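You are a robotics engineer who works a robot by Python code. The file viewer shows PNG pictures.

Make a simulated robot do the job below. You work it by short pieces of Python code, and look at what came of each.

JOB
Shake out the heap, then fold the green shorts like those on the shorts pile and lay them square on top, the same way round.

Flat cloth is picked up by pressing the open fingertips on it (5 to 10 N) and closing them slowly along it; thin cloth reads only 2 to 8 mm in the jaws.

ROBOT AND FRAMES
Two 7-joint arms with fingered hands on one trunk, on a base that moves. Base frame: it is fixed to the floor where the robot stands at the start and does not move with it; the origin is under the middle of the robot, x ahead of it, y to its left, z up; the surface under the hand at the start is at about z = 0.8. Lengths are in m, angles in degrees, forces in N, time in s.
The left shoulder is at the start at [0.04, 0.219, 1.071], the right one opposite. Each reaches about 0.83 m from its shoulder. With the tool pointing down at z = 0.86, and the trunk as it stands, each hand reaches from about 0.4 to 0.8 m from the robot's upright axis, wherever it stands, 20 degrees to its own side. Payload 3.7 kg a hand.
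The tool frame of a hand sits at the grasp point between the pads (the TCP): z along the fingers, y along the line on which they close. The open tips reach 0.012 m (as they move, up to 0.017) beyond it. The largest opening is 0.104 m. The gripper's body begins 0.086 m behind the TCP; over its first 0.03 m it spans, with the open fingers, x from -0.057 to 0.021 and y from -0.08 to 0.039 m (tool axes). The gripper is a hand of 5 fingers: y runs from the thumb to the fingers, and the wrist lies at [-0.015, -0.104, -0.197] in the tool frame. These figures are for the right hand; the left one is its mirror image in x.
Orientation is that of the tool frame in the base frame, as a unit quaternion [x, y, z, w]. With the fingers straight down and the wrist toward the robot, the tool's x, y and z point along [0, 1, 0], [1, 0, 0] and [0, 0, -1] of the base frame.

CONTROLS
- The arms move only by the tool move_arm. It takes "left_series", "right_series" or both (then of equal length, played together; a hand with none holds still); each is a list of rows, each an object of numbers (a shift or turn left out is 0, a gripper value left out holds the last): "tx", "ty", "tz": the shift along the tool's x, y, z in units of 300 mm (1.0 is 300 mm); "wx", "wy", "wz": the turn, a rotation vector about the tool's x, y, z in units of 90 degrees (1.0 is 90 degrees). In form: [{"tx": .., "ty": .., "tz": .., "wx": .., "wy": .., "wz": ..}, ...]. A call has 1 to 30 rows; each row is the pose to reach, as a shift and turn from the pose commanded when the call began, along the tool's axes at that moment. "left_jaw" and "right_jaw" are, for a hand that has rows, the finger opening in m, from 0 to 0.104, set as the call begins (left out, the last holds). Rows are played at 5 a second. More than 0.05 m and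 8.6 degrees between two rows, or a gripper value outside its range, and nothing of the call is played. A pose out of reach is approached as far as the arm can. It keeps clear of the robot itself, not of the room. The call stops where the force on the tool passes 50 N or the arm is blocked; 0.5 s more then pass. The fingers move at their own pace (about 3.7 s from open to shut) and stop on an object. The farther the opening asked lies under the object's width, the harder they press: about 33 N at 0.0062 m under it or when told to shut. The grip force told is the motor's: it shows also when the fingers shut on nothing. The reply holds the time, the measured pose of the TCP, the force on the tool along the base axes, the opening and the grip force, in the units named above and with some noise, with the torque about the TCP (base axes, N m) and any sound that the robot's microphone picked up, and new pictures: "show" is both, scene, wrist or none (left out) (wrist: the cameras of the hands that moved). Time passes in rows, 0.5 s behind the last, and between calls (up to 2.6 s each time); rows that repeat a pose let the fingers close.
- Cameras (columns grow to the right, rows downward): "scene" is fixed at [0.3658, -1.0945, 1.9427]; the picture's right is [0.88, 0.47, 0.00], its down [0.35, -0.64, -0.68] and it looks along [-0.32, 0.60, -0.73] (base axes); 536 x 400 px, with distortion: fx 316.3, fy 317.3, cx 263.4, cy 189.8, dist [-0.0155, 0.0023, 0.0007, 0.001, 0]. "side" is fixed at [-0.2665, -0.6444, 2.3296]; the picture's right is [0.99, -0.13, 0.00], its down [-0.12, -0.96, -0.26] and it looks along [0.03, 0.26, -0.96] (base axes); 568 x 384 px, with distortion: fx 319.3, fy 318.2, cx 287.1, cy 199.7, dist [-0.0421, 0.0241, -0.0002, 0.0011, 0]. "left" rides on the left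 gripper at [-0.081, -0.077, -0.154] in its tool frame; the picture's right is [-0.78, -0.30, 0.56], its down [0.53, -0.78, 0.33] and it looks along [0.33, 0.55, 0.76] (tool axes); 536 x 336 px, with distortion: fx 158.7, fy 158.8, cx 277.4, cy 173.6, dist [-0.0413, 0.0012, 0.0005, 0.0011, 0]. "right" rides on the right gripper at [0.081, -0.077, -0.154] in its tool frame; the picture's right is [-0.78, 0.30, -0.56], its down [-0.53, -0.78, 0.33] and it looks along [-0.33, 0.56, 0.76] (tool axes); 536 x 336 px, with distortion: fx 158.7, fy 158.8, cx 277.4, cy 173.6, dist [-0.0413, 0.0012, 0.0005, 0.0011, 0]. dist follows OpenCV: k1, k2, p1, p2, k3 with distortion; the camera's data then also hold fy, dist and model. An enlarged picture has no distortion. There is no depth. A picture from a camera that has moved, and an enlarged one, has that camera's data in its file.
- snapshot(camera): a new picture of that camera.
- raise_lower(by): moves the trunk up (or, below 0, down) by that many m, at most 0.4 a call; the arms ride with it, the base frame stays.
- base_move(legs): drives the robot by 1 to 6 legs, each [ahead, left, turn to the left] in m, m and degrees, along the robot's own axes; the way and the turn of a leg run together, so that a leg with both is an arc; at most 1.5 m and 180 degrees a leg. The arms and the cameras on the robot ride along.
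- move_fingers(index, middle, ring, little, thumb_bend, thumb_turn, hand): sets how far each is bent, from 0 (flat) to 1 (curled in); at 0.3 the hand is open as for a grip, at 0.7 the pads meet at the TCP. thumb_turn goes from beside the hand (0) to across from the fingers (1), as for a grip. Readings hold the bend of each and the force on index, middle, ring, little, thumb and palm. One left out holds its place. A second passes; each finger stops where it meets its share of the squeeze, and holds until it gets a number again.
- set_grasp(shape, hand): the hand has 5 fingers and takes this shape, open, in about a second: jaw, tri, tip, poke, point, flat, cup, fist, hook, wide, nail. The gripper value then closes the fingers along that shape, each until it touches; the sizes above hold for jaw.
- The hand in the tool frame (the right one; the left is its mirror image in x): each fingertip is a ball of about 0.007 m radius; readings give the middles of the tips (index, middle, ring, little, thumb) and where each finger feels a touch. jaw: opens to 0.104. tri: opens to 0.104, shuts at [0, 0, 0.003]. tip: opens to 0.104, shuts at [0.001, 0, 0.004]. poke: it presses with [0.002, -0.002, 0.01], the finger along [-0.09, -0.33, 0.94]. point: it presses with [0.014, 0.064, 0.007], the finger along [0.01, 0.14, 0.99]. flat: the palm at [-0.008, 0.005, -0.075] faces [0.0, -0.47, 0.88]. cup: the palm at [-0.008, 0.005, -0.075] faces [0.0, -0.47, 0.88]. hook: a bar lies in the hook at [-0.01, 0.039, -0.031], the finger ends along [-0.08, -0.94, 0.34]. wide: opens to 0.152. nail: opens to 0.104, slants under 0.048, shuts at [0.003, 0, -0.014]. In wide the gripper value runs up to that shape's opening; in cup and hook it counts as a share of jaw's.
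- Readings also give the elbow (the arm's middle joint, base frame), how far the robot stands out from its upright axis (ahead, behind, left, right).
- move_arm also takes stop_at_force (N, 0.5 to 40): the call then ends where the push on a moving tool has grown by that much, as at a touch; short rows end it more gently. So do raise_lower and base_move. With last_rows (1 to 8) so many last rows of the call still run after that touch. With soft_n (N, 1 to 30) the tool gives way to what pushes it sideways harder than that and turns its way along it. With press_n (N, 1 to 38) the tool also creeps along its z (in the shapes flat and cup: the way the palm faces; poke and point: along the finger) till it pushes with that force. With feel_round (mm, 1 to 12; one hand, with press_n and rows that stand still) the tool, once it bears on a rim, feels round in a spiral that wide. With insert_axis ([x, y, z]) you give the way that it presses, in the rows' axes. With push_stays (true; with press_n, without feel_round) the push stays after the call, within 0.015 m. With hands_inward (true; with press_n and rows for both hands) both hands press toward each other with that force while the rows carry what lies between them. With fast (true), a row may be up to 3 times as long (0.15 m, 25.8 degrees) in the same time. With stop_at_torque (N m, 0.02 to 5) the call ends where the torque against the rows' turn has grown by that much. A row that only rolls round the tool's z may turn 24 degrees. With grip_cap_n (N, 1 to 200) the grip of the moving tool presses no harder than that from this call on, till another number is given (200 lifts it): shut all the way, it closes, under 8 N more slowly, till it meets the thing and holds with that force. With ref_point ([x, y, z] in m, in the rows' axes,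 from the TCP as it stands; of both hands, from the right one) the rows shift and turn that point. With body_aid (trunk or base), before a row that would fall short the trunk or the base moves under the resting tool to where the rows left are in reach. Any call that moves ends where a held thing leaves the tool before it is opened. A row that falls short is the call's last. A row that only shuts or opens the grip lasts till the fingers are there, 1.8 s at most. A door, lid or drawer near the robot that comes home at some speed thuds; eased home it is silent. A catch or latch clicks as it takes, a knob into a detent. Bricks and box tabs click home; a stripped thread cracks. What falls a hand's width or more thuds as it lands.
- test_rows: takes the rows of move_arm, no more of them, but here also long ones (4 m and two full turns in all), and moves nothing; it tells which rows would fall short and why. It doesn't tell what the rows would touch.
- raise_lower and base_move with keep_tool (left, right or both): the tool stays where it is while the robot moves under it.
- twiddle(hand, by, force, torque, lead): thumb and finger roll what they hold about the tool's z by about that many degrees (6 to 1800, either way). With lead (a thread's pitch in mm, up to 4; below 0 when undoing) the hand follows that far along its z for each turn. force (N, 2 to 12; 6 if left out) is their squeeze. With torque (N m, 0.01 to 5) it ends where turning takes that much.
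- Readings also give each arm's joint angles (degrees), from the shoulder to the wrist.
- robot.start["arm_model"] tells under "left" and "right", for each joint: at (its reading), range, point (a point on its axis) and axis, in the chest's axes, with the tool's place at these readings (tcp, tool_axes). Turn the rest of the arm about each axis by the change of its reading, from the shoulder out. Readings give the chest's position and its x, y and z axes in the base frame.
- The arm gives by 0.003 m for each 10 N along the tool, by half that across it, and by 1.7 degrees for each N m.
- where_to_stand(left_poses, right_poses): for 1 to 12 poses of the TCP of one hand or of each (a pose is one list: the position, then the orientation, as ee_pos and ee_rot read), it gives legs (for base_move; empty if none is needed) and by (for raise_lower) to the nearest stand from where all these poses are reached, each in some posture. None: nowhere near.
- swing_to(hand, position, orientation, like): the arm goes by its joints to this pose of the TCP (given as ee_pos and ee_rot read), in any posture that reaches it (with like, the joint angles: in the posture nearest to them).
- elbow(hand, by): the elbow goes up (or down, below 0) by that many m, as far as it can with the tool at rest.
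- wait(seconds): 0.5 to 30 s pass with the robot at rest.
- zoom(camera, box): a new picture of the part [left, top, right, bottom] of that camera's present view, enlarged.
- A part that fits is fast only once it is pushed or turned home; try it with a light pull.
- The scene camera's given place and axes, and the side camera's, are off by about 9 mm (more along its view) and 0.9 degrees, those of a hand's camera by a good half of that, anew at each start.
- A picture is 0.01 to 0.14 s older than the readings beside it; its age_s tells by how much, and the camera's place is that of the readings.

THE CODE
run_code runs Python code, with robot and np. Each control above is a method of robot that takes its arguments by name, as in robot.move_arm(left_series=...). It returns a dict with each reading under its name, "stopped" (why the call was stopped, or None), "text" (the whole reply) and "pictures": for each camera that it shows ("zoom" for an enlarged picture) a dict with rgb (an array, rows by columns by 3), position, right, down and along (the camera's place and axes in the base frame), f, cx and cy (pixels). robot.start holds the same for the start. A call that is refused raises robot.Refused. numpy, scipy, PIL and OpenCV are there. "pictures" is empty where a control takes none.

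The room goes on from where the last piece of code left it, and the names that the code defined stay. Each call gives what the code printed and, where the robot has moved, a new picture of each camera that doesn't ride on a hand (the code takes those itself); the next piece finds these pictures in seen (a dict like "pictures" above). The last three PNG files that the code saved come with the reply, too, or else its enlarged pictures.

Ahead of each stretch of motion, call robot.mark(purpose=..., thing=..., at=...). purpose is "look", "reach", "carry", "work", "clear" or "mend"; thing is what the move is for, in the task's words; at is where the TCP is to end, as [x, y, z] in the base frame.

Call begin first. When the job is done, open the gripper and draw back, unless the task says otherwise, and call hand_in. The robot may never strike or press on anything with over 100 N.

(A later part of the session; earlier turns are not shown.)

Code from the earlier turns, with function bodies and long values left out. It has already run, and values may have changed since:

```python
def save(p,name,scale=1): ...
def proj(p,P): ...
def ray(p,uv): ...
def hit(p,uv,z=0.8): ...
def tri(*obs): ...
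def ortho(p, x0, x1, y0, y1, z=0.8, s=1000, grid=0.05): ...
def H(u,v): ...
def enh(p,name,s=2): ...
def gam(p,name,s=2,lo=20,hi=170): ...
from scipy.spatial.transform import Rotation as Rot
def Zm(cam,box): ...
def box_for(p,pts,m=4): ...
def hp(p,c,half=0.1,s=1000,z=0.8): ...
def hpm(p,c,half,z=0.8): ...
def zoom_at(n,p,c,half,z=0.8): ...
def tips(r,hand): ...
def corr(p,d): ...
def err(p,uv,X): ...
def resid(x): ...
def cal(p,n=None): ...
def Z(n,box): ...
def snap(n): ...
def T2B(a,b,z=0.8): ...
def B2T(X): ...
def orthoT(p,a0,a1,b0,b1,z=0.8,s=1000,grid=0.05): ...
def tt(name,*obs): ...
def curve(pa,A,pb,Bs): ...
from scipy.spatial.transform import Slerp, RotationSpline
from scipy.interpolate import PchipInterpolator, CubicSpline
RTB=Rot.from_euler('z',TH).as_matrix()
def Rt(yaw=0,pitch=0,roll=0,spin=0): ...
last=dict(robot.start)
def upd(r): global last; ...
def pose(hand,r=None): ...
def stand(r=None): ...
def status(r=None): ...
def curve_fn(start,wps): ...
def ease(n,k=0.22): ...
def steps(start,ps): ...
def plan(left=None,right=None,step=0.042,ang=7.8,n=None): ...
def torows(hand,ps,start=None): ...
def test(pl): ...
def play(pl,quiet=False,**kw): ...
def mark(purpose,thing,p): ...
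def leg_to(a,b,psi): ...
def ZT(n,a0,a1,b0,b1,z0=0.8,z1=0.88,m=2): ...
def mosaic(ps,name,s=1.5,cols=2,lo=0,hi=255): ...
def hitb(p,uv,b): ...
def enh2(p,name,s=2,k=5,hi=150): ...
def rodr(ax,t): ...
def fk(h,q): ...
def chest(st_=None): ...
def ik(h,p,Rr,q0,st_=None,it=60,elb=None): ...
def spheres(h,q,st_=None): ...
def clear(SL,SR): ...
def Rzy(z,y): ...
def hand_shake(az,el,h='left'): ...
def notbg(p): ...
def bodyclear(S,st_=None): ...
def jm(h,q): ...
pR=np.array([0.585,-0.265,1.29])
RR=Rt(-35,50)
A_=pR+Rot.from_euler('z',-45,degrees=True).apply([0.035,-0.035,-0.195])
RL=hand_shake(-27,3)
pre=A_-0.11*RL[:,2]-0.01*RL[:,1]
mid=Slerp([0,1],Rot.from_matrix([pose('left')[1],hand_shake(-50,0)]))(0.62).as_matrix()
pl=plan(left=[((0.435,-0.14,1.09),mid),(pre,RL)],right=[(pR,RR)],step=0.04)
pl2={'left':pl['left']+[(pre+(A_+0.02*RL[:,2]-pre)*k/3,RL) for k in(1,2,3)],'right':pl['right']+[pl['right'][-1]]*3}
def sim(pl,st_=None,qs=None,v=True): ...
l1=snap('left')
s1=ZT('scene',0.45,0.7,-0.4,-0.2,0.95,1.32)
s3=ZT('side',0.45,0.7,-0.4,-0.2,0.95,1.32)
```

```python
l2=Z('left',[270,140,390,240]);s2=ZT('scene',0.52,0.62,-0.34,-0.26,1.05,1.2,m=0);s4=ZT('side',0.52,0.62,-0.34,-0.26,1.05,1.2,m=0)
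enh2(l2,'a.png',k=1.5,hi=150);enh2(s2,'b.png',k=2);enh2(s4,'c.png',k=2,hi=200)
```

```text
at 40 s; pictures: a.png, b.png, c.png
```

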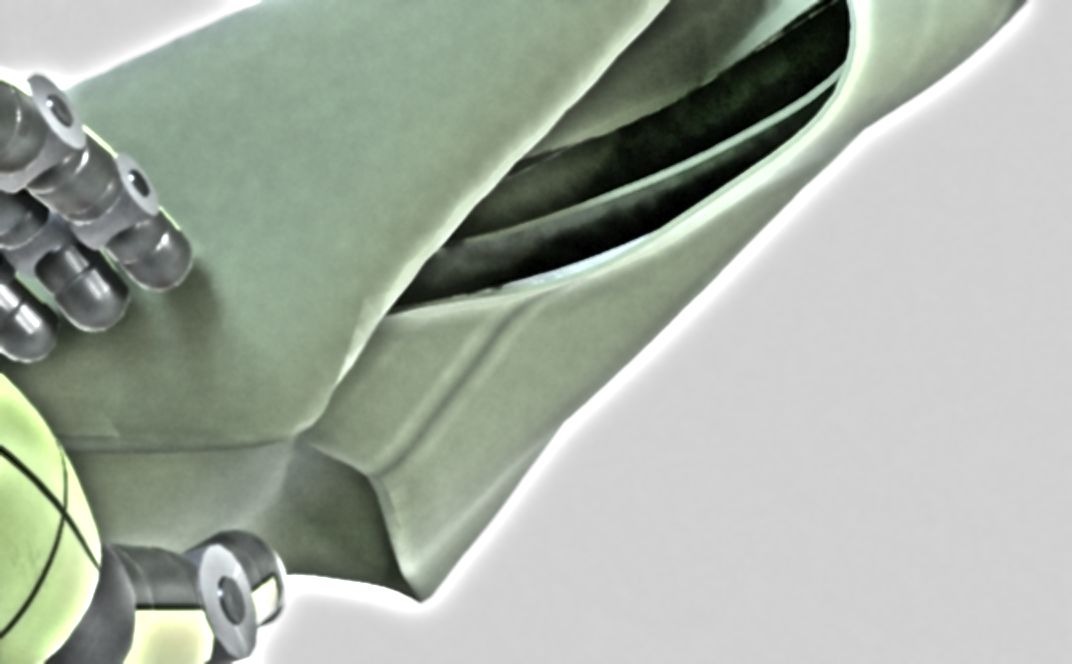

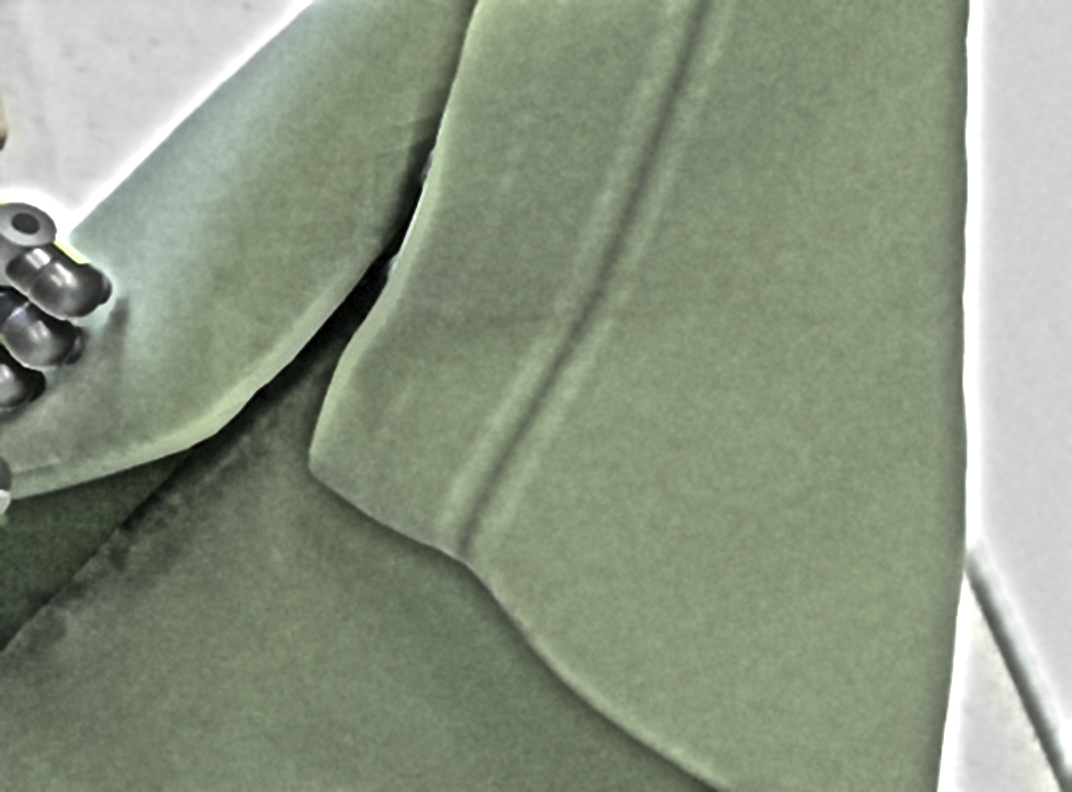

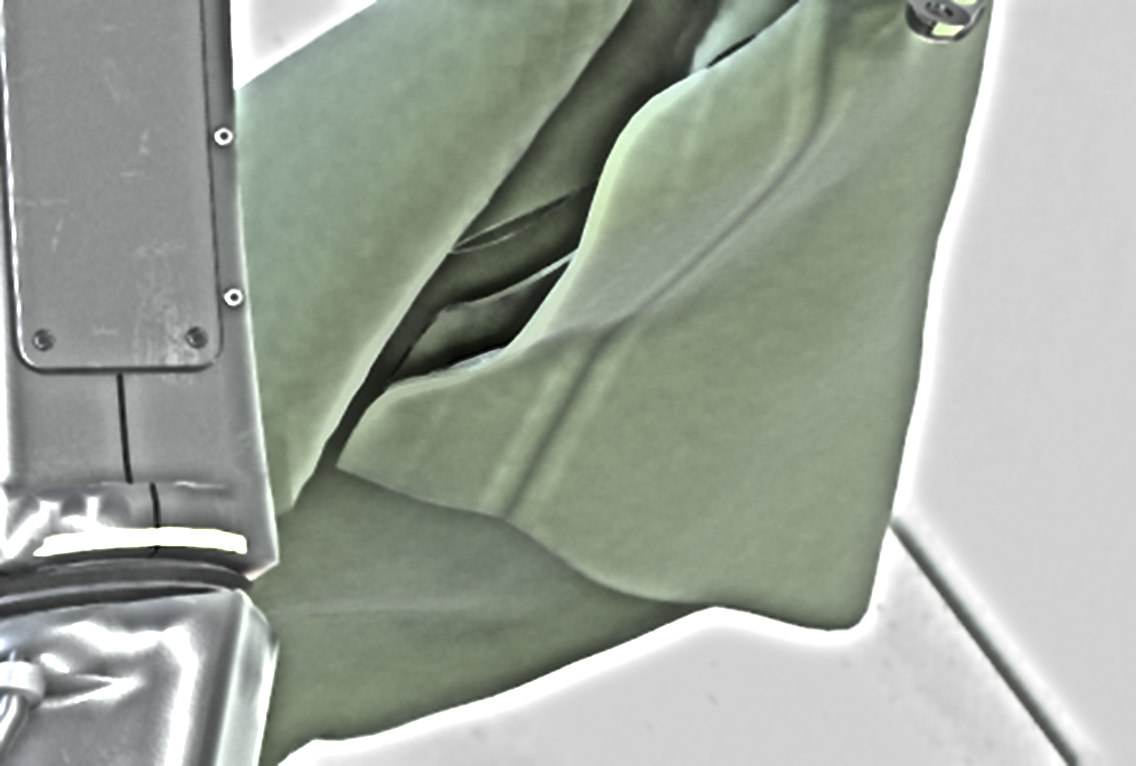

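```python
XA=tt('A',(s2,(310,465)),(s4,(338,467)))
tt('A3',(s2,(310,465)),(s4,(338,467)),(l2,(298,436)))
tt('groove end',(s2,(463,558)),(s4,(507,518)),(l2,(378,477)))
tt('groove end ss',(s2,(463,558)),(s4,(507,518)))
tt('shoulder',(s1,(688,625)),(s4,(855,625)),(l2,(424,602)))
tt('cone corner',(s2,(212,437)),(s4,(292,505)),(l2,(310,428)))
print('waist edge front');curve(s4,[(355,430),(385,392),(440,370),(505,348),(575,255),(610,155)],s2,[(310,465),(318,420),(340,355),(380,300),(410,240),(435,150),(455,80),(480,0)])
print('waist edge back');curve(s4,[(440,310),(500,293),(570,257)],l2,[(440,250),(520,228),(600,198),(700,152),(780,108),(845,68)])
print('side edge');curve(s4,[(420,498),(550,550),(610,588)],s2,[(310,465),(370,515),(463,558),(520,630),(580,690),(720,790)])
print('cone fold');curve(s4,[(320,450),(380,350),(450,250),(540,135)],l2,[(310,428),(345,370),(390,310),(450,240),(520,165),(600,80),(670,0)])
print(tips(last,'left')@RTB)
```

```text
A [ 0.55   -0.2848  1.0864] [0.0004 0.0004]
A3 [ 0.545  -0.291   1.0921] [0.0016 0.0049 0.005 ]
groove end [ 0.5714 -0.3165  1.0948] [0.0004 0.0008 0.0005]
groove end ss [ 0.5725 -0.3155  1.0932] [0.0001 0.0001]
shoulder [ 0.6621 -0.374   1.0603] [0.0024 0.0035 0.0016]
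cone corner [ 0.522  -0.2926  1.101 ] [0.0007 0.0015 0.001 ]
waist edge front
   (355, 430) [ 0.5478 -0.2813  1.1002] 0.0 [320. 411.]
   (385, 392) [ 0.5454 -0.2797  1.1181] 0.0 [343. 350.]
   (440, 370) [ 0.543  -0.2849  1.1385] 0.0001 [378. 302.]
   (505, 348) [ 0.5361 -0.2925  1.1666] 0.0001 [412. 232.]
   (575, 255) [ 0.5279 -0.2888  1.208 ] 0.0001 [456.  75.]
   (610, 155) [ 0.5339 -0.2756  1.2205] 0.0035 [480.  -0.]
waist edge back
   (440, 310) [ 0.5088 -0.2829  1.1899] 0.0 [681. 160.]
   (500, 293) [ 0.5375 -0.282   1.1734] 0.0 [586. 202.]
   (570, 257) [ 0.5493 -0.2834  1.1824] 0.0 [626. 185.]
side edge
   (420, 498) [ 0.5616 -0.3007  1.0874] 0.0 [382. 520.]
   (550, 550) [ 0.5768 -0.327   1.0929] 0.0 [496. 600.]
   (610, 588) [ 0.5865 -0.3411  1.0896] 0.0 [554. 664.]
cone fold
   (320, 450) [ 0.5234 -0.2853  1.1171] 0.0001 [354. 357.]
   (380, 350) [ 0.5297 -0.2754  1.1433] 0.0 [440. 251.]
   (450, 250) [ 0.5367 -0.2671  1.17  ] 0.0 [532. 151.]
   (540, 135) [ 0.5483 -0.2584  1.1974] 0.0 [625.  50.]
[[ 0.50004323 -0.24833839  1.09680949]
 [ 0.50033017 -0.24807953  1.07949503]
 [ 0.49826961 -0.24684151  1.06285918]
 [ 0.48901484 -0.24124105  1.04791816]
 [ 0.46961427 -0.30534925  1.09069382]]
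at 40 s; pictures: none, as the robot has not moved
```

```python
pR=np.array([0.60,-0.245,1.30]);RR=Rt(-35,58)
pre=np.array([0.487,-0.285,1.125]);RL=hand_shake(-28,3)
pl=plan(left=[(pre,RL)],right=[(pR,RR)],n=5)
t=test(pl)
if 'every row' in t['text']:
    mark('reach','waistband corner of the green shorts',pre)
    r=play(pl)
```

```text
every row is in reach
left fingertips at the last pose, as now bent (base frame): [[0.561, -0.08, 1.132], [0.561, -0.08, 1.115], [0.559, -0.079, 1.098], [0.548, -0.076, 1.083], [0.55, -0.145, 1.125]]
right fingertips at the last pose, as now bent (base frame): [[0.656, -0.032, 1.301], [0.652, -0.047, 1.301], [0.639, -0.064, 1.3], [0.627, -0.075, 1.308], [0.644, -0.036, 1.29]]
rows 5
t 41.2 stopped None stand [-0.028 -0.222 -0.2  ] chest z 1.07
  left [ 0.4865 -0.2856  1.1248] z [ 0.88 -0.46  0.06] y [0.46 0.89 0.  ] F [0.4 0.1 0. ] w 0.0496 g 0.0 ff [0.1, 0.1, 0.1, 0.1, 0.0, 0.1] elbow [ 0.31 -0.03  0.96] q [67.3, -1.9, -65.6, 111.0, -29.6, -108.6, 148.5]
  right [ 0.5998 -0.2456  1.2993] z [ 0.69 -0.49 -0.53] y [ 0.43 -0.31  0.85] F [ 2.5  2.9 -1.5] w 0.0 g 33.4 ff [0.0, 0.0, 0.0, 0.1, 0.0, 0.0] elbow [ 0.26 -0.38  1.26] q [127.2, -8.6, -100.1, 53.9, -147.5, 96.4, -100.1]
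["left joints allow a turn about the tool's z of: [250.0, -50.0]", "right joints allow a turn about the tool's z of: [20.0, -70.0]"]
at 41 s; pictures: scene, side
```

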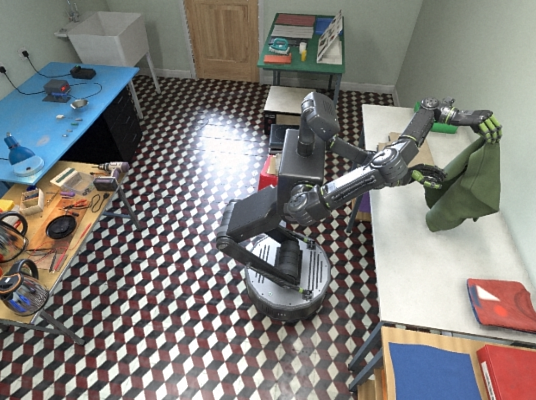

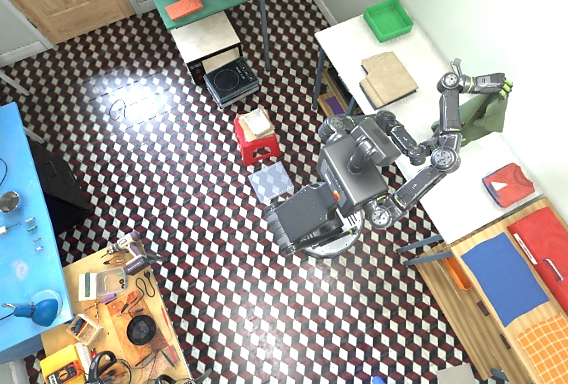

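```python
l2=Z('left',[250,140,390,250]);s2=ZT('scene',0.51,0.63,-0.33,-0.24,1.06,1.2,m=0);s4=ZT('side',0.51,0.63,-0.33,-0.24,1.06,1.2,m=0)
enh2(l2,'a.png',k=1.5,hi=150);enh2(s2,'b.png',k=2);enh2(s4,'c.png',k=2,hi=200)
```

```text
at 45 s; pictures: a.png, b.png, c.png
```

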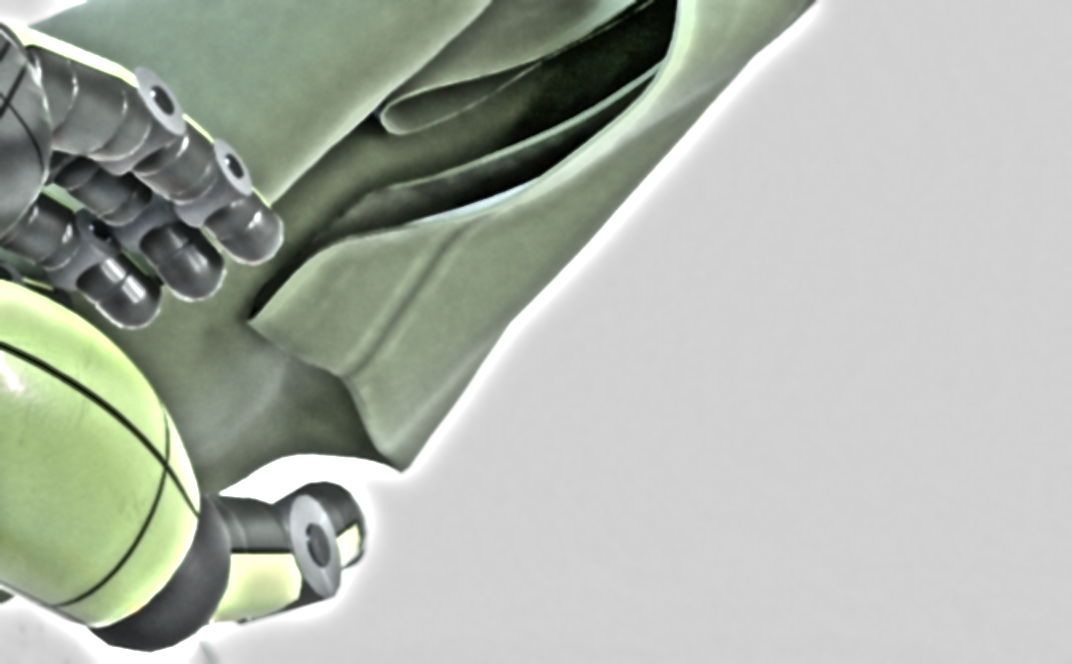

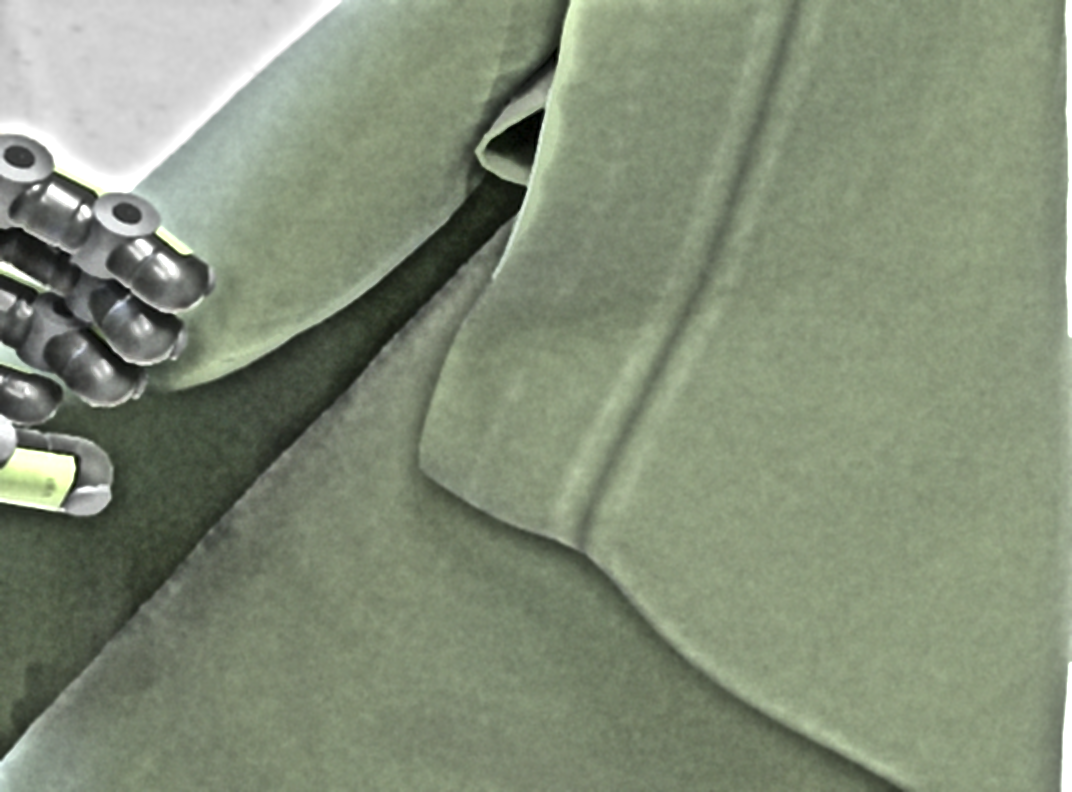

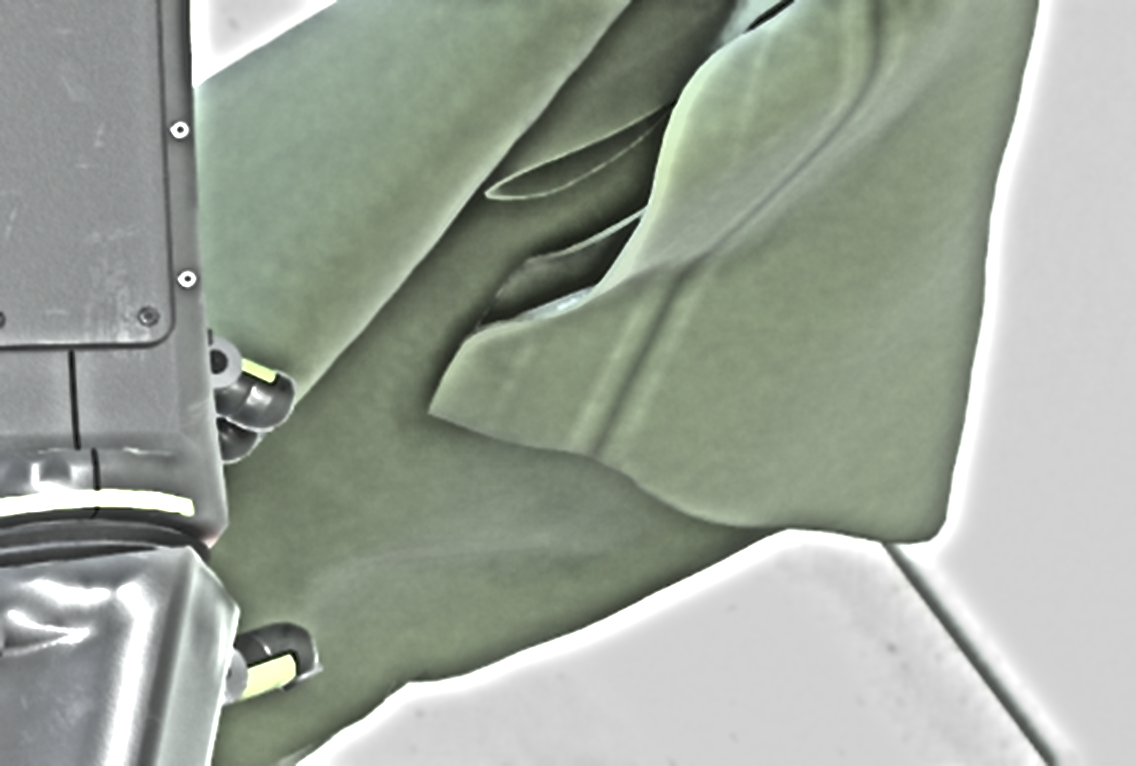

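```python
XA=B2T(tt('A',(s2,(418,465)),(s4,(429,412)),(l2,(250,321))))
XG=B2T(tt('groove end',(s2,(582,552)),(s4,(597,458)),(l2,(345,378))))
tt('loop B',(s2,(477,152)),(s4,(487,194)),(l2,(380,118)))
print('waist edge front');curve(s4,[(445,375),(470,335),(530,318),(595,292),(645,210)],s2,[(418,465),(428,410),(455,335),(490,285),(520,220),(545,110),(570,0)])
print('via left');curve(s4,[(445,375),(470,335),(530,318),(595,292)],l2,[(250,321),(280,285),(320,250),(380,232),(450,218),(520,192),(600,130),(660,70)])
print('cone fold');curve(s4,[(300,400),(390,295),(480,185)],l2,[(272,200),(330,150),(400,90),(490,0)])
print(tips(last,'left')@RTB)
u_f=(XG-XA)*[1,1,0];u_f/=np.linalg.norm(u_f);print(np.degrees(np.arctan2(u_f[1],u_f[0])))
```

```text
A [ 0.5708 -0.2705  1.0963] [0.0002 0.0012 0.0011]
groove end [ 0.5942 -0.3009  1.1046] [0.0004 0.0007 0.0005]
loop B [ 0.5613 -0.2418  1.1636] [0.0013 0.0007 0.002 ]
waist edge front
   (445, 375) [ 0.5689 -0.2655  1.1101] 0.0 [429. 405.]
   (470, 335) [ 0.5671 -0.2625  1.1265] 0.0 [451. 344.]
   (530, 318) [ 0.5618 -0.2706  1.151 ] 0.0001 [486. 290.]
   (595, 292) [ 0.5539 -0.2781  1.1808] 0.0 [521. 212.]
   (645, 210) [ 0.546  -0.2734  1.2156] 0.0001 [553.  72.]
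via left
   (445, 375) [ 0.563  -0.2669  1.117 ] 0.0 [290. 275.]
   (470, 335) [ 0.5027 -0.279   1.2021] 0.0 [581. 144.]
   (530, 318) [ 0.5903 -0.2635  1.1182] 0.0 [314. 254.]
   (595, 292) [ 0.6205 -0.262   1.1053] 0.0 [306. 262.]
cone fold
   (300, 400) [ 0.5079 -0.2579  1.1403] 0.0037 [272. 200.]
   (390, 295) [ 0.5469 -0.2471  1.1371] 0.0 [295. 179.]
   (480, 185) [ 0.5513 -0.2412  1.1753] 0.0 [408.  81.]
[[ 0.50446858 -0.25896359  1.13160135]
 [ 0.50492373 -0.25869455  1.11429065]
 [ 0.50303464 -0.25742405  1.0976369 ]
 [ 0.49397829 -0.25172245  1.08261278]
 [ 0.47354576 -0.31567055  1.12514691]]
-52.39985983657253
at 45 s; pictures: none, as the robot has not moved
```

```python
n_f=np.array([u_f[1],-u_f[0],0])
def tcp_for(u,n,z,Rr):
    p=XA+u*u_f+n*n_f-0.032*Rr[:,1]-0.003*Rr[:,2];p[2]=z;return p
RL=hand_shake(-27,3)
w=[(tcp_for(-0.028,0.004,1.118,RL),RL),(tcp_for(-0.014,-0.017,1.118,RL),RL),(tcp_for(0.016,-0.025,1.118,RL),RL)]
print([x[0].round(3) for x in w])
pl=plan(left=w,step=0.014)
t=test(pl)
if 'every row' in t['text']:
    mark('reach','waistband corner of the green shorts',w[-1][0])
    r=play(pl)
    l2=Z('left',[210,140,350,250]);s2=ZT('scene',0.52,0.65,-0.33,-0.23,1.06,1.2,m=0);s4=ZT('side',0.52,0.65,-0.33,-0.23,1.06,1.2,m=0)
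    enh2(l2,'a.png',k=1.5,hi=150);enh2(s2,'b.png',k=2);enh2(s4,'c.png',k=2,hi=200)
```

```text
[array([ 0.533, -0.278,  1.118]), array([ 0.559, -0.276,  1.118]), array([ 0.583, -0.295,  1.118])]
every row is in reach
left fingertips at the last pose, as now bent (base frame): [[0.655, -0.058, 1.125], [0.655, -0.058, 1.108], [0.653, -0.057, 1.091], [0.642, -0.054, 1.076], [0.645, -0.122, 1.119]]
rows 10
t 48.5 stopped None stand [-0.028 -0.222 -0.2  ] chest z 1.07
  left [ 0.5832 -0.2951  1.1182] z [ 0.89 -0.46  0.05] y [ 0.46  0.89 -0.  ] F [0.2 0.3 0.2] w 0.0496 g 0.2 ff [0.0, 0.0, 0.1, 0.1, 0.0, 0.0] elbow [ 0.31 -0.04  0.97] q [70.8, -2.1, -63.9, 91.1, -24.6, -92.6, 155.9]
  right [ 0.5998 -0.2456  1.2996] z [ 0.7  -0.48 -0.53] y [ 0.43 -0.31  0.85] F [ 2.6  3.  -1.4] w 0.0 g 32.8 ff [0.0, 0.0, 0.1, 0.0, 0.0, 0.0] elbow [ 0.26 -0.38  1.26] q [127.2, -8.6, -100.1, 54.0, -147.5, 96.4, -100.1]
["left joints allow a turn about the tool's z of: [240.0, -60.0]"]
at 50 s; pictures: scene, side, a.png, b.png, c.png
```

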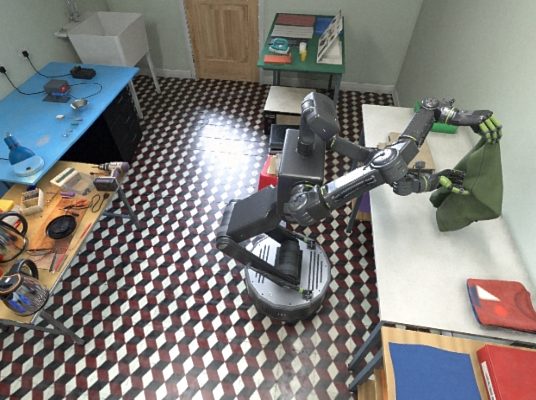

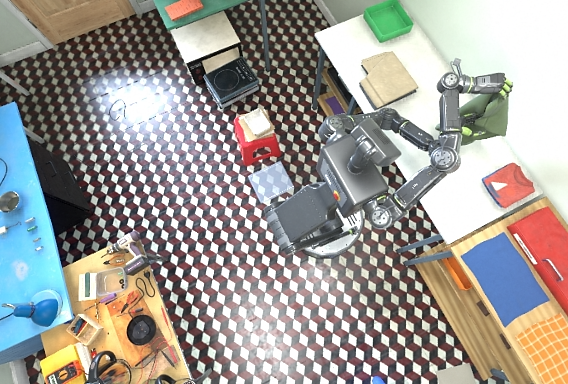

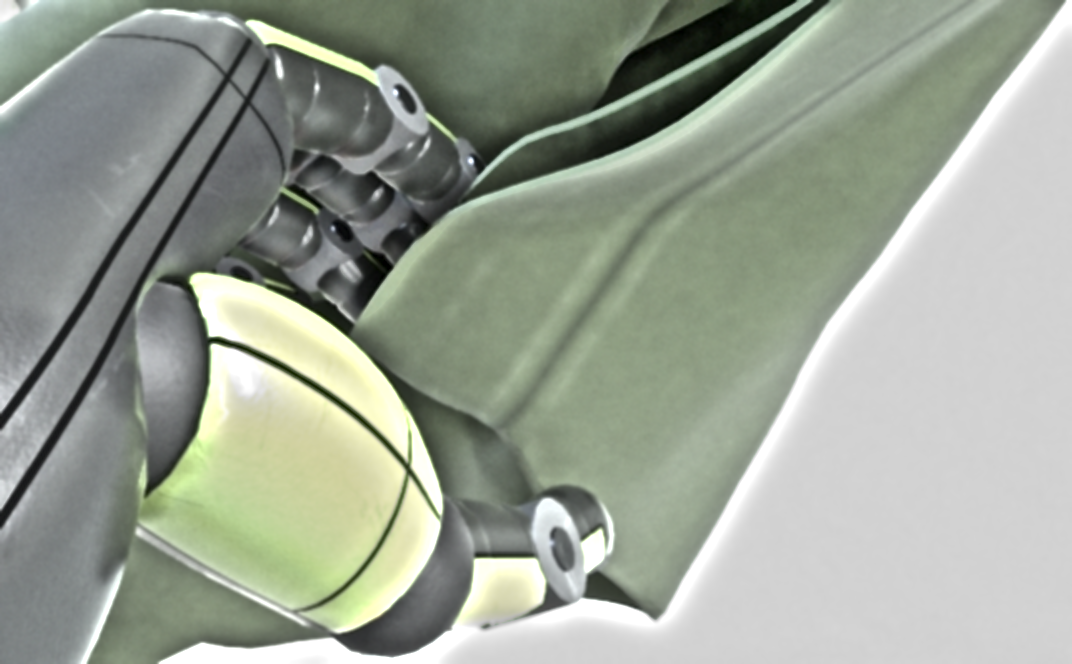

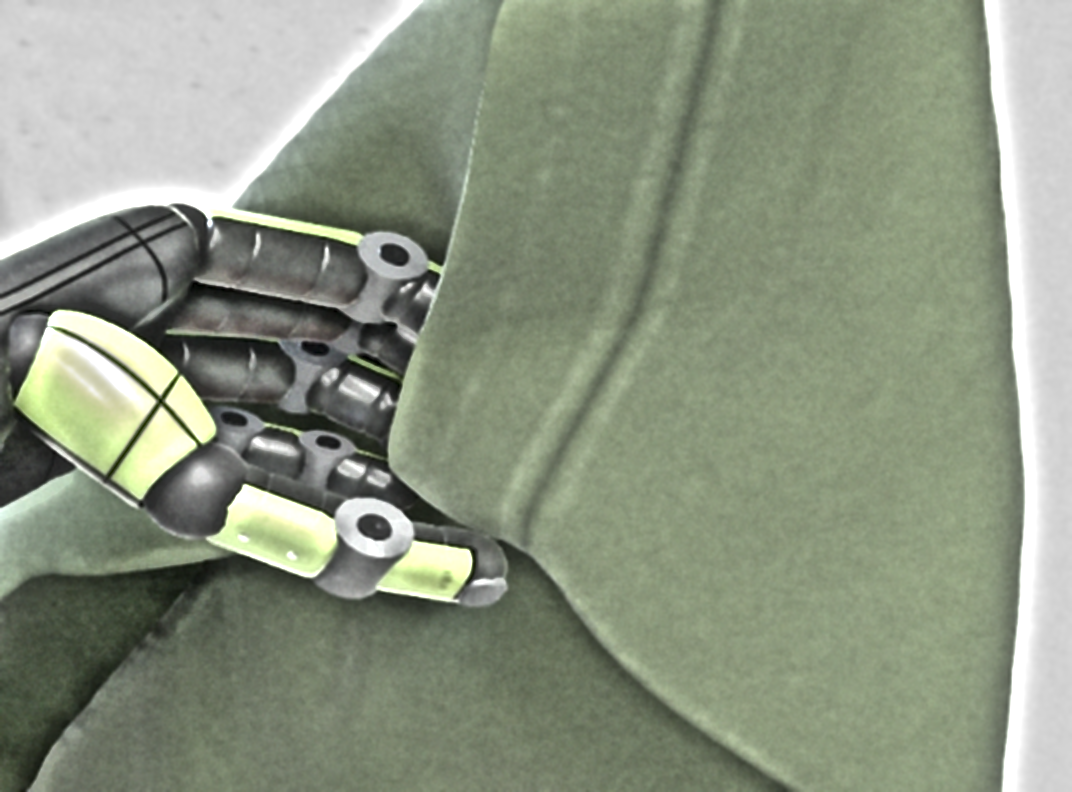

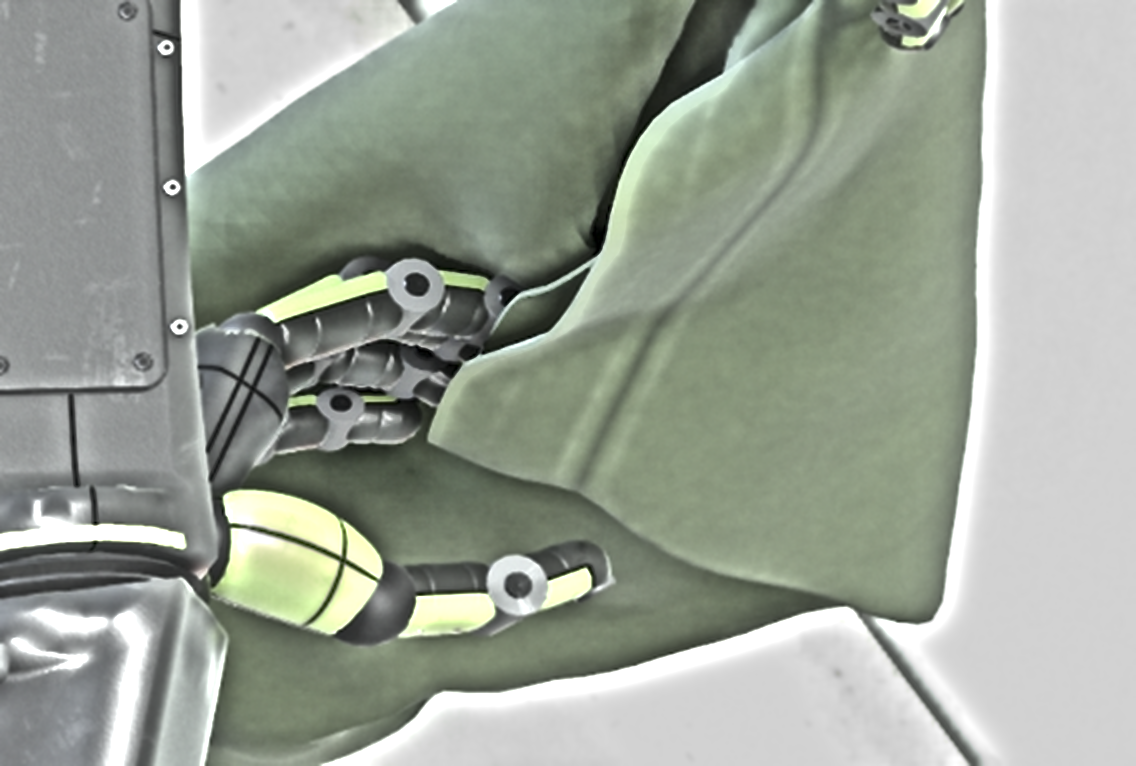

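```python
XA2=B2T(tt('A',(s2,(390,465)),(s4,(428,438))));p,Rm=pose('left');print(Rm.T@(XA2-p))
mark('reach','waistband corner of the green shorts',p)
r=play({'left':[(p,Rm)]*10},left_jaw=0.0)
l2=Z('left',[210,140,350,250]);s2=ZT('scene',0.52,0.65,-0.33,-0.23,1.06,1.2,m=0);s4=ZT('side',0.52,0.65,-0.33,-0.23,1.06,1.2,m=0)
mosaic([enh2(l2,None,s=1,k=1.5,hi=150),enh2(s2,None,s=1,k=2),enh2(s4,None,s=1,k=2,hi=200)],'a.png',s=1.3)
```

```text
A [ 0.5804 -0.2684  1.0947] [0.0004 0.0004]
[ 0.02271439  0.02261276 -0.01574863]
rows 10
t 54.9 stopped None stand [-0.028 -0.222 -0.2  ] chest z 1.07
  left [ 0.5832 -0.2951  1.118 ] z [ 0.89 -0.46  0.05] y [ 0.46  0.89 -0.  ] F [0.3 0.3 0.2] w 0.0 g 32.9 ff [0.0, 0.1, 0.0, 0.0, 0.0, 0.1] elbow [ 0.31 -0.04  0.97] q [70.8, -2.0, -63.9, 91.1, -24.6, -92.6, 155.9]
  right [ 0.5999 -0.2457  1.2996] z [ 0.7  -0.48 -0.53] y [ 0.43 -0.31  0.85] F [ 2.6  2.8 -1.3] w 0.0 g 32.7 ff [0.1, 0.0, 0.0, 0.0, 0.1, 0.0] elbow [ 0.26 -0.38  1.26] q [127.2, -8.6, -100.1, 54.0, -147.5, 96.4, -100.1]
["left joints allow a turn about the tool's z of: [240.0, -60.0]"]
at 55 s; pictures: scene, side, a.png
```

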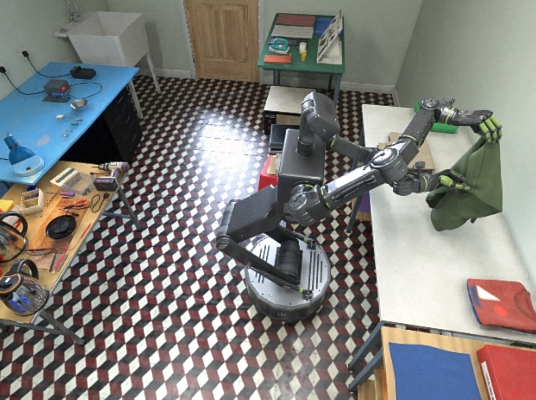

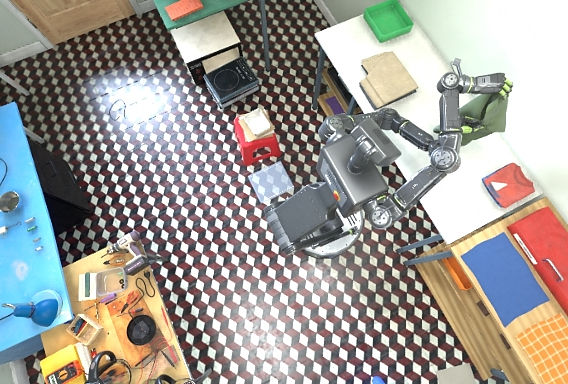

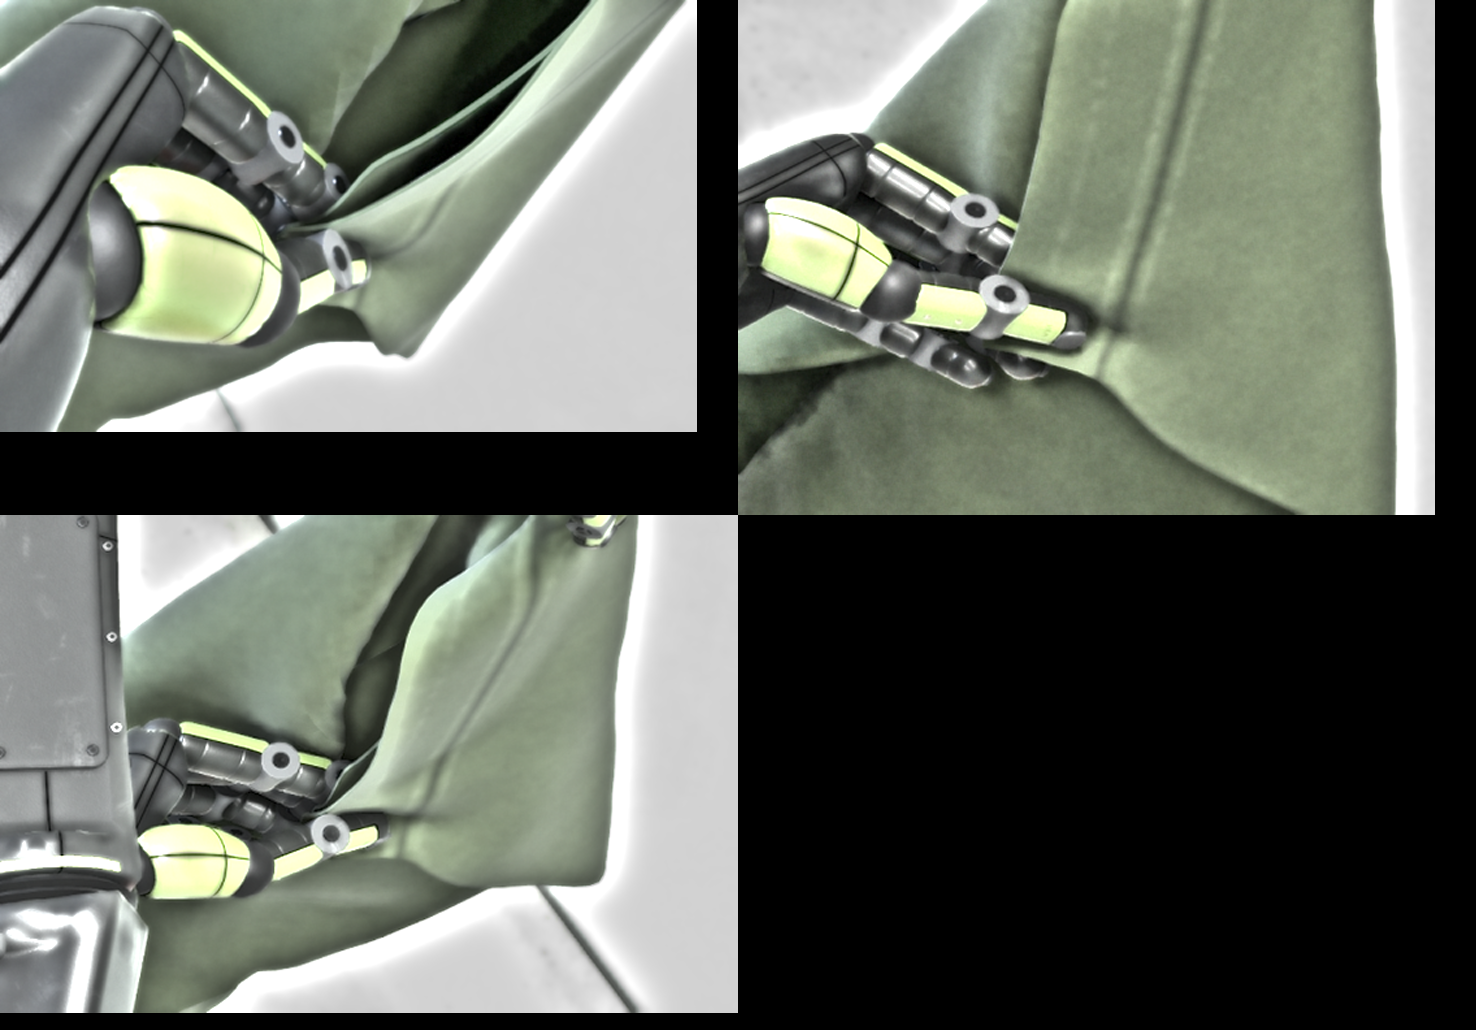

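```python
mark('work','shake out the heap',pose('left')[0]+[0,0,0.15])
r=upd(robot.raise_lower(by=0.15));status()
Lw=[((0.565,-0.265,1.275),hand_shake(-62,-8)),((0.535,-0.175,1.40),Rzy([0.40,-0.35,-0.85],[1,0.05,0.45]))]
Rw=[((0.60,-0.30,1.44),Rt(10,55)),((0.60,-0.335,1.39),Rt(25,45))]
pl=plan(left=Lw,right=Rw,step=0.035)
print([round(np.linalg.norm(a[0]-b[0]),3) for a,b in zip(pl['left'],pl['right'])])
t=test(pl);q=sim(pl)
```

```text
t 57.3 stopped None stand [-0.028 -0.222 -0.2  ] chest z 1.2206
  left [ 0.5839 -0.2949  1.2675] z [ 0.89 -0.46  0.05] y [ 0.46  0.89 -0.  ] F [0.5 0.5 0.4] w 0.0 g 32.9 ff [0.0, 0.0, 0.1, 0.1, 0.1, 0.0] elbow [ 0.31 -0.04  1.12] q [70.6, -2.0, -63.8, 91.4, -24.9, -92.7, 155.8]
  right [ 0.6009 -0.2454  1.4492] z [ 0.69 -0.49 -0.53] y [ 0.43 -0.31  0.85] F [ 3.   2.3 -1. ] w 0.0 g 33.6 ff [0.1, 0.1, 0.0, 0.0, 0.0, 0.1] elbow [ 0.26 -0.38  1.41] q [127.4, -8.6, -100.3, 54.2, -147.2, 96.5, -99.9]
[np.float64(0.189), np.float64(0.187), np.float64(0.185), np.float64(0.182), np.float64(0.179), np.float64(0.176), np.float64(0.173), np.float64(0.167), np.float64(0.161), np.float64(0.155), np.float64(0.15), np.float64(0.146), np.float64(0.146), np.float64(0.155), np.float64(0.166), np.float64(0.173)]
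every row is in reach
left fingertips at the last pose, as now bent (base frame): [[0.569, 0.002, 1.401], [0.561, 0.018, 1.394], [0.556, 0.032, 1.391], [0.549, 0.05, 1.398], [0.557, 0.005, 1.396]]
right fingertips at the last pose, as now bent (base frame): [[0.675, -0.112, 1.391], [0.687, -0.123, 1.39], [0.695, -0.142, 1.39], [0.699, -0.157, 1.4], [0.672, -0.125, 1.381]]
0 {'left': (0.0, 0), 'right': (0.0, 0)} clr 0.069 0.104 0.015 [ 59.  -8. -50.  92. -35. -84. 143.] [ 134.  -10. -114.   55. -133.   90.  -94.]
1 {'left': (0.0, 0), 'right': (0.0, 0)} clr 0.065 0.097 0.02 [ 56.  -8. -45.  96. -33. -79. 136.] [ 136.   -7. -115.   60. -131.   88.  -92.]
2 {'left': (0.0, 0), 'right': (0.0, 0)} clr 0.056 0.099 0.034 [ 54.  -6. -42. 100. -26. -76. 129.] [ 137.   -3. -114.   65. -132.   85.  -91.]
3 {'left': (0.0, 0), 'right': (0.0, 0)} clr 0.047 0.106 0.053 [ 54.  -2. -39. 104. -14. -73. 123.] [ 138.    1. -113.   71. -133.   81.  -90.]
4 {'left': (0.0, 0), 'right': (0.0, 0)} clr 0.038 0.116 0.068 [ 55.   2. -36. 106.  -2. -70. 117.] [ 138.    6. -112.   76. -134.   78.  -90.]
5 {'left': (0.0, 0), 'right': (0.0, 0)} clr 0.048 0.128 0.08 [ 56.   6. -33. 106.  11. -68. 111.] [ 138.   10. -111.   80. -136.   74.  -90.]
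6 {'left': (0.0, 0), 'right': (0.0, 0)} clr 0.031 0.141 0.092 [ 60.   9. -34. 106.  17. -71. 106.] [ 137.   15. -109.   84. -137.   69.  -91.]
7 {'left': (0.0, 0), 'right': (0.0, 0)} clr 0.015 0.155 0.105 [ 64.  12. -35. 106.  22. -74. 101.] [ 136.   19. -107.   86. -139.   65.  -93.]
8 {'left': (0.0, 0), 'right': (0.0, 0)} clr 0.003 0.167 0.117 [ 70.  15. -37. 105.  27. -77.  97.] [ 134.   24. -105.   89. -140.   60.  -96.]
9 {'left': (0.0, 0), 'right': (0.0, 0)} clr -0.0 0.162 0.131 [ 76.  18. -40. 104.  33. -79.  92.] [ 132.   28. -102.   90. -140.   55.  -99.]
10 {'left': (0.0, 0), 'right': (0.0, 0)} clr 0.01 0.154 0.146 [ 83.  21. -44. 101.  39. -81.  88.] [ 129.   32.  -99.   91. -138.   50. -104.]
11 {'left': (0.0, 0), 'right': (0.0, 0)} clr 0.027 0.148 0.159 [ 91.  23. -48.  98.  46. -82.  83.] [ 128.   34.  -97.   90. -132.   45. -112.]
12 {'left': (0.0, 0), 'right': (0.0, 0)} clr 0.051 0.146 0.174 [ 98.  25. -53.  95.  52. -82.  77.] [ 127.   37.  -96.   89. -125.   41. -120.]
13 {'left': (0.0, 0), 'right': (0.0, 0)} clr 0.077 0.143 0.187 [105.  26. -58.  91.  57. -82.  72.] [ 126.   39.  -97.   89. -118.   37. -127.]
14 {'left': (0.0, 0), 'right': (0.0, 0)} clr 0.096 0.14 0.197 [111.  27. -62.  88.  61. -81.  68.] [ 125.   40.  -97.   88. -113.   35. -133.]
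15 {'left': (0.0, 0), 'right': (0.0, 0)} clr 0.105 0.138 0.202 [114.  27. -66.  87.  64. -80.  66.] [ 125.   41.  -97.   88. -110.   34. -136.]
at 58 s; pictures: scene, side
```

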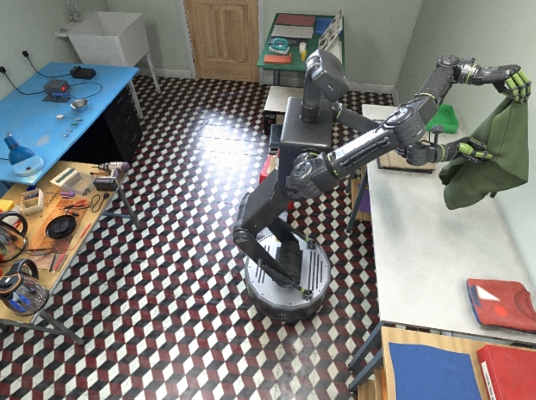

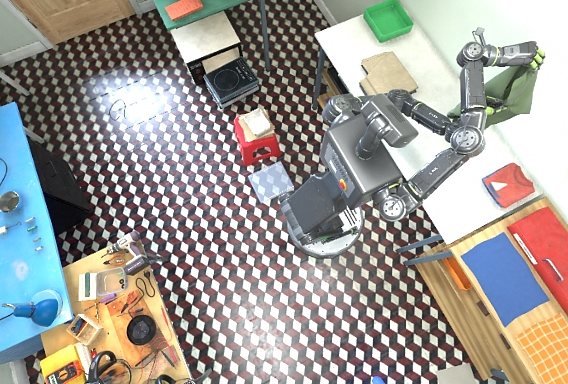

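```python
def plan_t(left=None,right=None,step=0.042,ang=7.8,n=None,k=0.2,starts=None):
    W={h:w for h,w in(('left',left),('right',right)) if w};F={};S={h:(starts or {}).get(h,pose(h)) for h in W}
    for h,w in W.items():
        s=[0]+[x[0] for x in w];P=np.array([S[h][0]]+[x[1] for x in w],float)
        F[h]=(PchipInterpolator(s,P),Slerp(s,Rot.from_matrix([S[h][1]]+[x[2] for x in w])))
    for m in ([n] if n else range(1,200)):
        out={h:[(F[h][0](t),F[h][1](t).as_matrix()) for t in ease(m,k)] for h in W}
        if all(steps(S[h],o)[0]<=step and steps(S[h],o)[1]<=ang for h,o in out.items()): break
    return out
Lw=[(0.5,(0.555,-0.245,1.27),hand_shake(-55,-8)),(1,(0.53,-0.175,1.39),Rzy([0.45,-0.35,-0.82],[1,0.1,0.5]))]
Rw=[(0.5,(0.60,-0.305,1.43),Rt(20,56)),(1,(0.60,-0.335,1.385),Rt(35,48))]
pl=plan_t(left=Lw,right=Rw,step=0.035)
print([round(float(np.linalg.norm(a[0]-b[0])),3) for a,b in zip(pl['left'],pl['right'])])
t=test(pl);q=sim(pl)
```

```text
[0.188, 0.186, 0.183, 0.181, 0.178, 0.177, 0.176, 0.175, 0.176, 0.177, 0.176, 0.173, 0.168, 0.163, 0.159, 0.158, 0.161, 0.166, 0.172, 0.175]
every row is in reach
left fingertips at the last pose, as now bent (base frame): [[0.564, 0.001, 1.391], [0.556, 0.017, 1.383], [0.55, 0.03, 1.38], [0.542, 0.048, 1.387], [0.553, 0.003, 1.385]]
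right fingertips at the last pose, as now bent (base frame): [[0.674, -0.112, 1.386], [0.687, -0.121, 1.385], [0.698, -0.138, 1.385], [0.705, -0.153, 1.395], [0.673, -0.125, 1.376]]
0 {'left': (0.0, 0), 'right': (0.0, 0)} clr 0.07 0.103 0.017 [ 59.  -9. -50.  92. -36. -84. 143.] [ 134.   -9. -114.   56. -133.   90.  -93.]
1 {'left': (0.0, 0), 'right': (0.0, 0)} clr 0.068 0.095 0.026 [ 56. -10. -47.  94. -37. -81. 138.] [ 136.   -6. -115.   62. -132.   87.  -91.]
2 {'left': (0.0, 0), 'right': (0.0, 0)} clr 0.061 0.094 0.046 [ 55.  -9. -45.  96. -35. -80. 135.] [ 137.   -1. -114.   69. -132.   83.  -89.]
3 {'left': (0.0, 0), 'right': (0.0, 0)} clr 0.051 0.095 0.069 [ 54.  -7. -43. 100. -31. -78. 131.] [ 138.    6. -113.   76. -135.   79.  -89.]
4 {'left': (0.0, 0), 'right': (0.0, 0)} clr 0.043 0.097 0.086 [ 53.  -5. -41. 103. -26. -77. 128.] [ 138.   12. -111.   82. -137.   73.  -89.]
5 {'left': (0.0, 0), 'right': (0.0, 0)} clr 0.048 0.1 0.1 [ 53.  -3. -39. 105. -20. -77. 124.] [ 136.   18. -109.   87. -140.   67.  -90.]
6 {'left': (0.0, 0), 'right': (0.0, 0)} clr 0.052 0.104 0.117 [ 53.  -1. -38. 107. -15. -76. 121.] [ 134.   24. -106.   90. -142.   61.  -93.]
7 {'left': (0.0, 0), 'right': (0.0, 0)} clr 0.05 0.109 0.135 [ 53.   1. -36. 109.  -9. -75. 118.] [ 131.   29. -102.   92. -143.   54.  -97.]
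8 {'left': (0.0, 0), 'right': (0.0, 0)} clr 0.065 0.114 0.154 [ 53.   3. -34. 110.  -3. -75. 115.] [ 127.   34.  -98.   92. -141.   46. -104.]
9 {'left': (0.0, 0), 'right': (0.0, 0)} clr 0.089 0.121 0.173 [ 54.   5. -32. 111.   4. -75. 112.] [ 124.   37.  -94.   92. -137.   38. -111.]
10 {'left': (0.0, 0), 'right': (0.0, 0)} clr 0.09 0.134 0.18 [ 57.   8. -33. 112.   9. -77. 107.] [ 123.   39.  -93.   91. -133.   36. -116.]
11 {'left': (0.0, 0), 'right': (0.0, 0)} clr 0.089 0.149 0.186 [ 61.  11. -34. 111.  14. -80. 102.] [ 122.   40.  -93.   91. -129.   34. -120.]
12 {'left': (0.0, 0), 'right': (0.0, 0)} clr 0.089 0.154 0.193 [ 67.  15. -36. 111.  20. -83.  98.] [ 123.   40.  -94.   90. -125.   32. -124.]
13 {'left': (0.0, 0), 'right': (0.0, 0)} clr 0.091 0.145 0.199 [ 73.  18. -39. 109.  26. -84.  94.] [ 124.   41.  -96.   89. -119.   29. -129.]
14 {'left': (0.0, 0), 'right': (0.0, 0)} clr 0.095 0.138 0.205 [ 81.  21. -43. 107.  33. -85.  90.] [ 125.   42.  -98.   88. -114.   26. -133.]
15 {'left': (0.0, 0), 'right': (0.0, 0)} clr 0.102 0.135 0.21 [ 89.  24. -48. 104.  40. -85.  86.] [ 125.   42. -100.   88. -107.   24. -140.]
16 {'left': (0.0, 0), 'right': (0.0, 0)} clr 0.112 0.132 0.212 [ 97.  26. -53. 100.  47. -84.  81.] [ 125.   43. -100.   87. -100.   22. -147.]
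17 {'left': (0.0, 0), 'right': (0.0, 0)} clr 0.121 0.13 0.214 [104.  27. -58.  97.  53. -83.  76.] [ 123.   43.  -98.   86.  -95.   23. -154.]
18 {'left': (0.0, 0), 'right': (0.0, 0)} clr 0.128 0.128 0.216 [109.  28. -62.  94.  57. -82.  73.] [ 120.   44.  -94.   86.  -92.   25. -158.]
19 {'left': (0.0, 0), 'right': (0.0, 0)} clr 0.132 0.127 0.217 [112.  29. -66.  93.  60. -80.  72.] [ 118.   44.  -92.   85.  -92.   26. -160.]
at 58 s; pictures: scene, side
```

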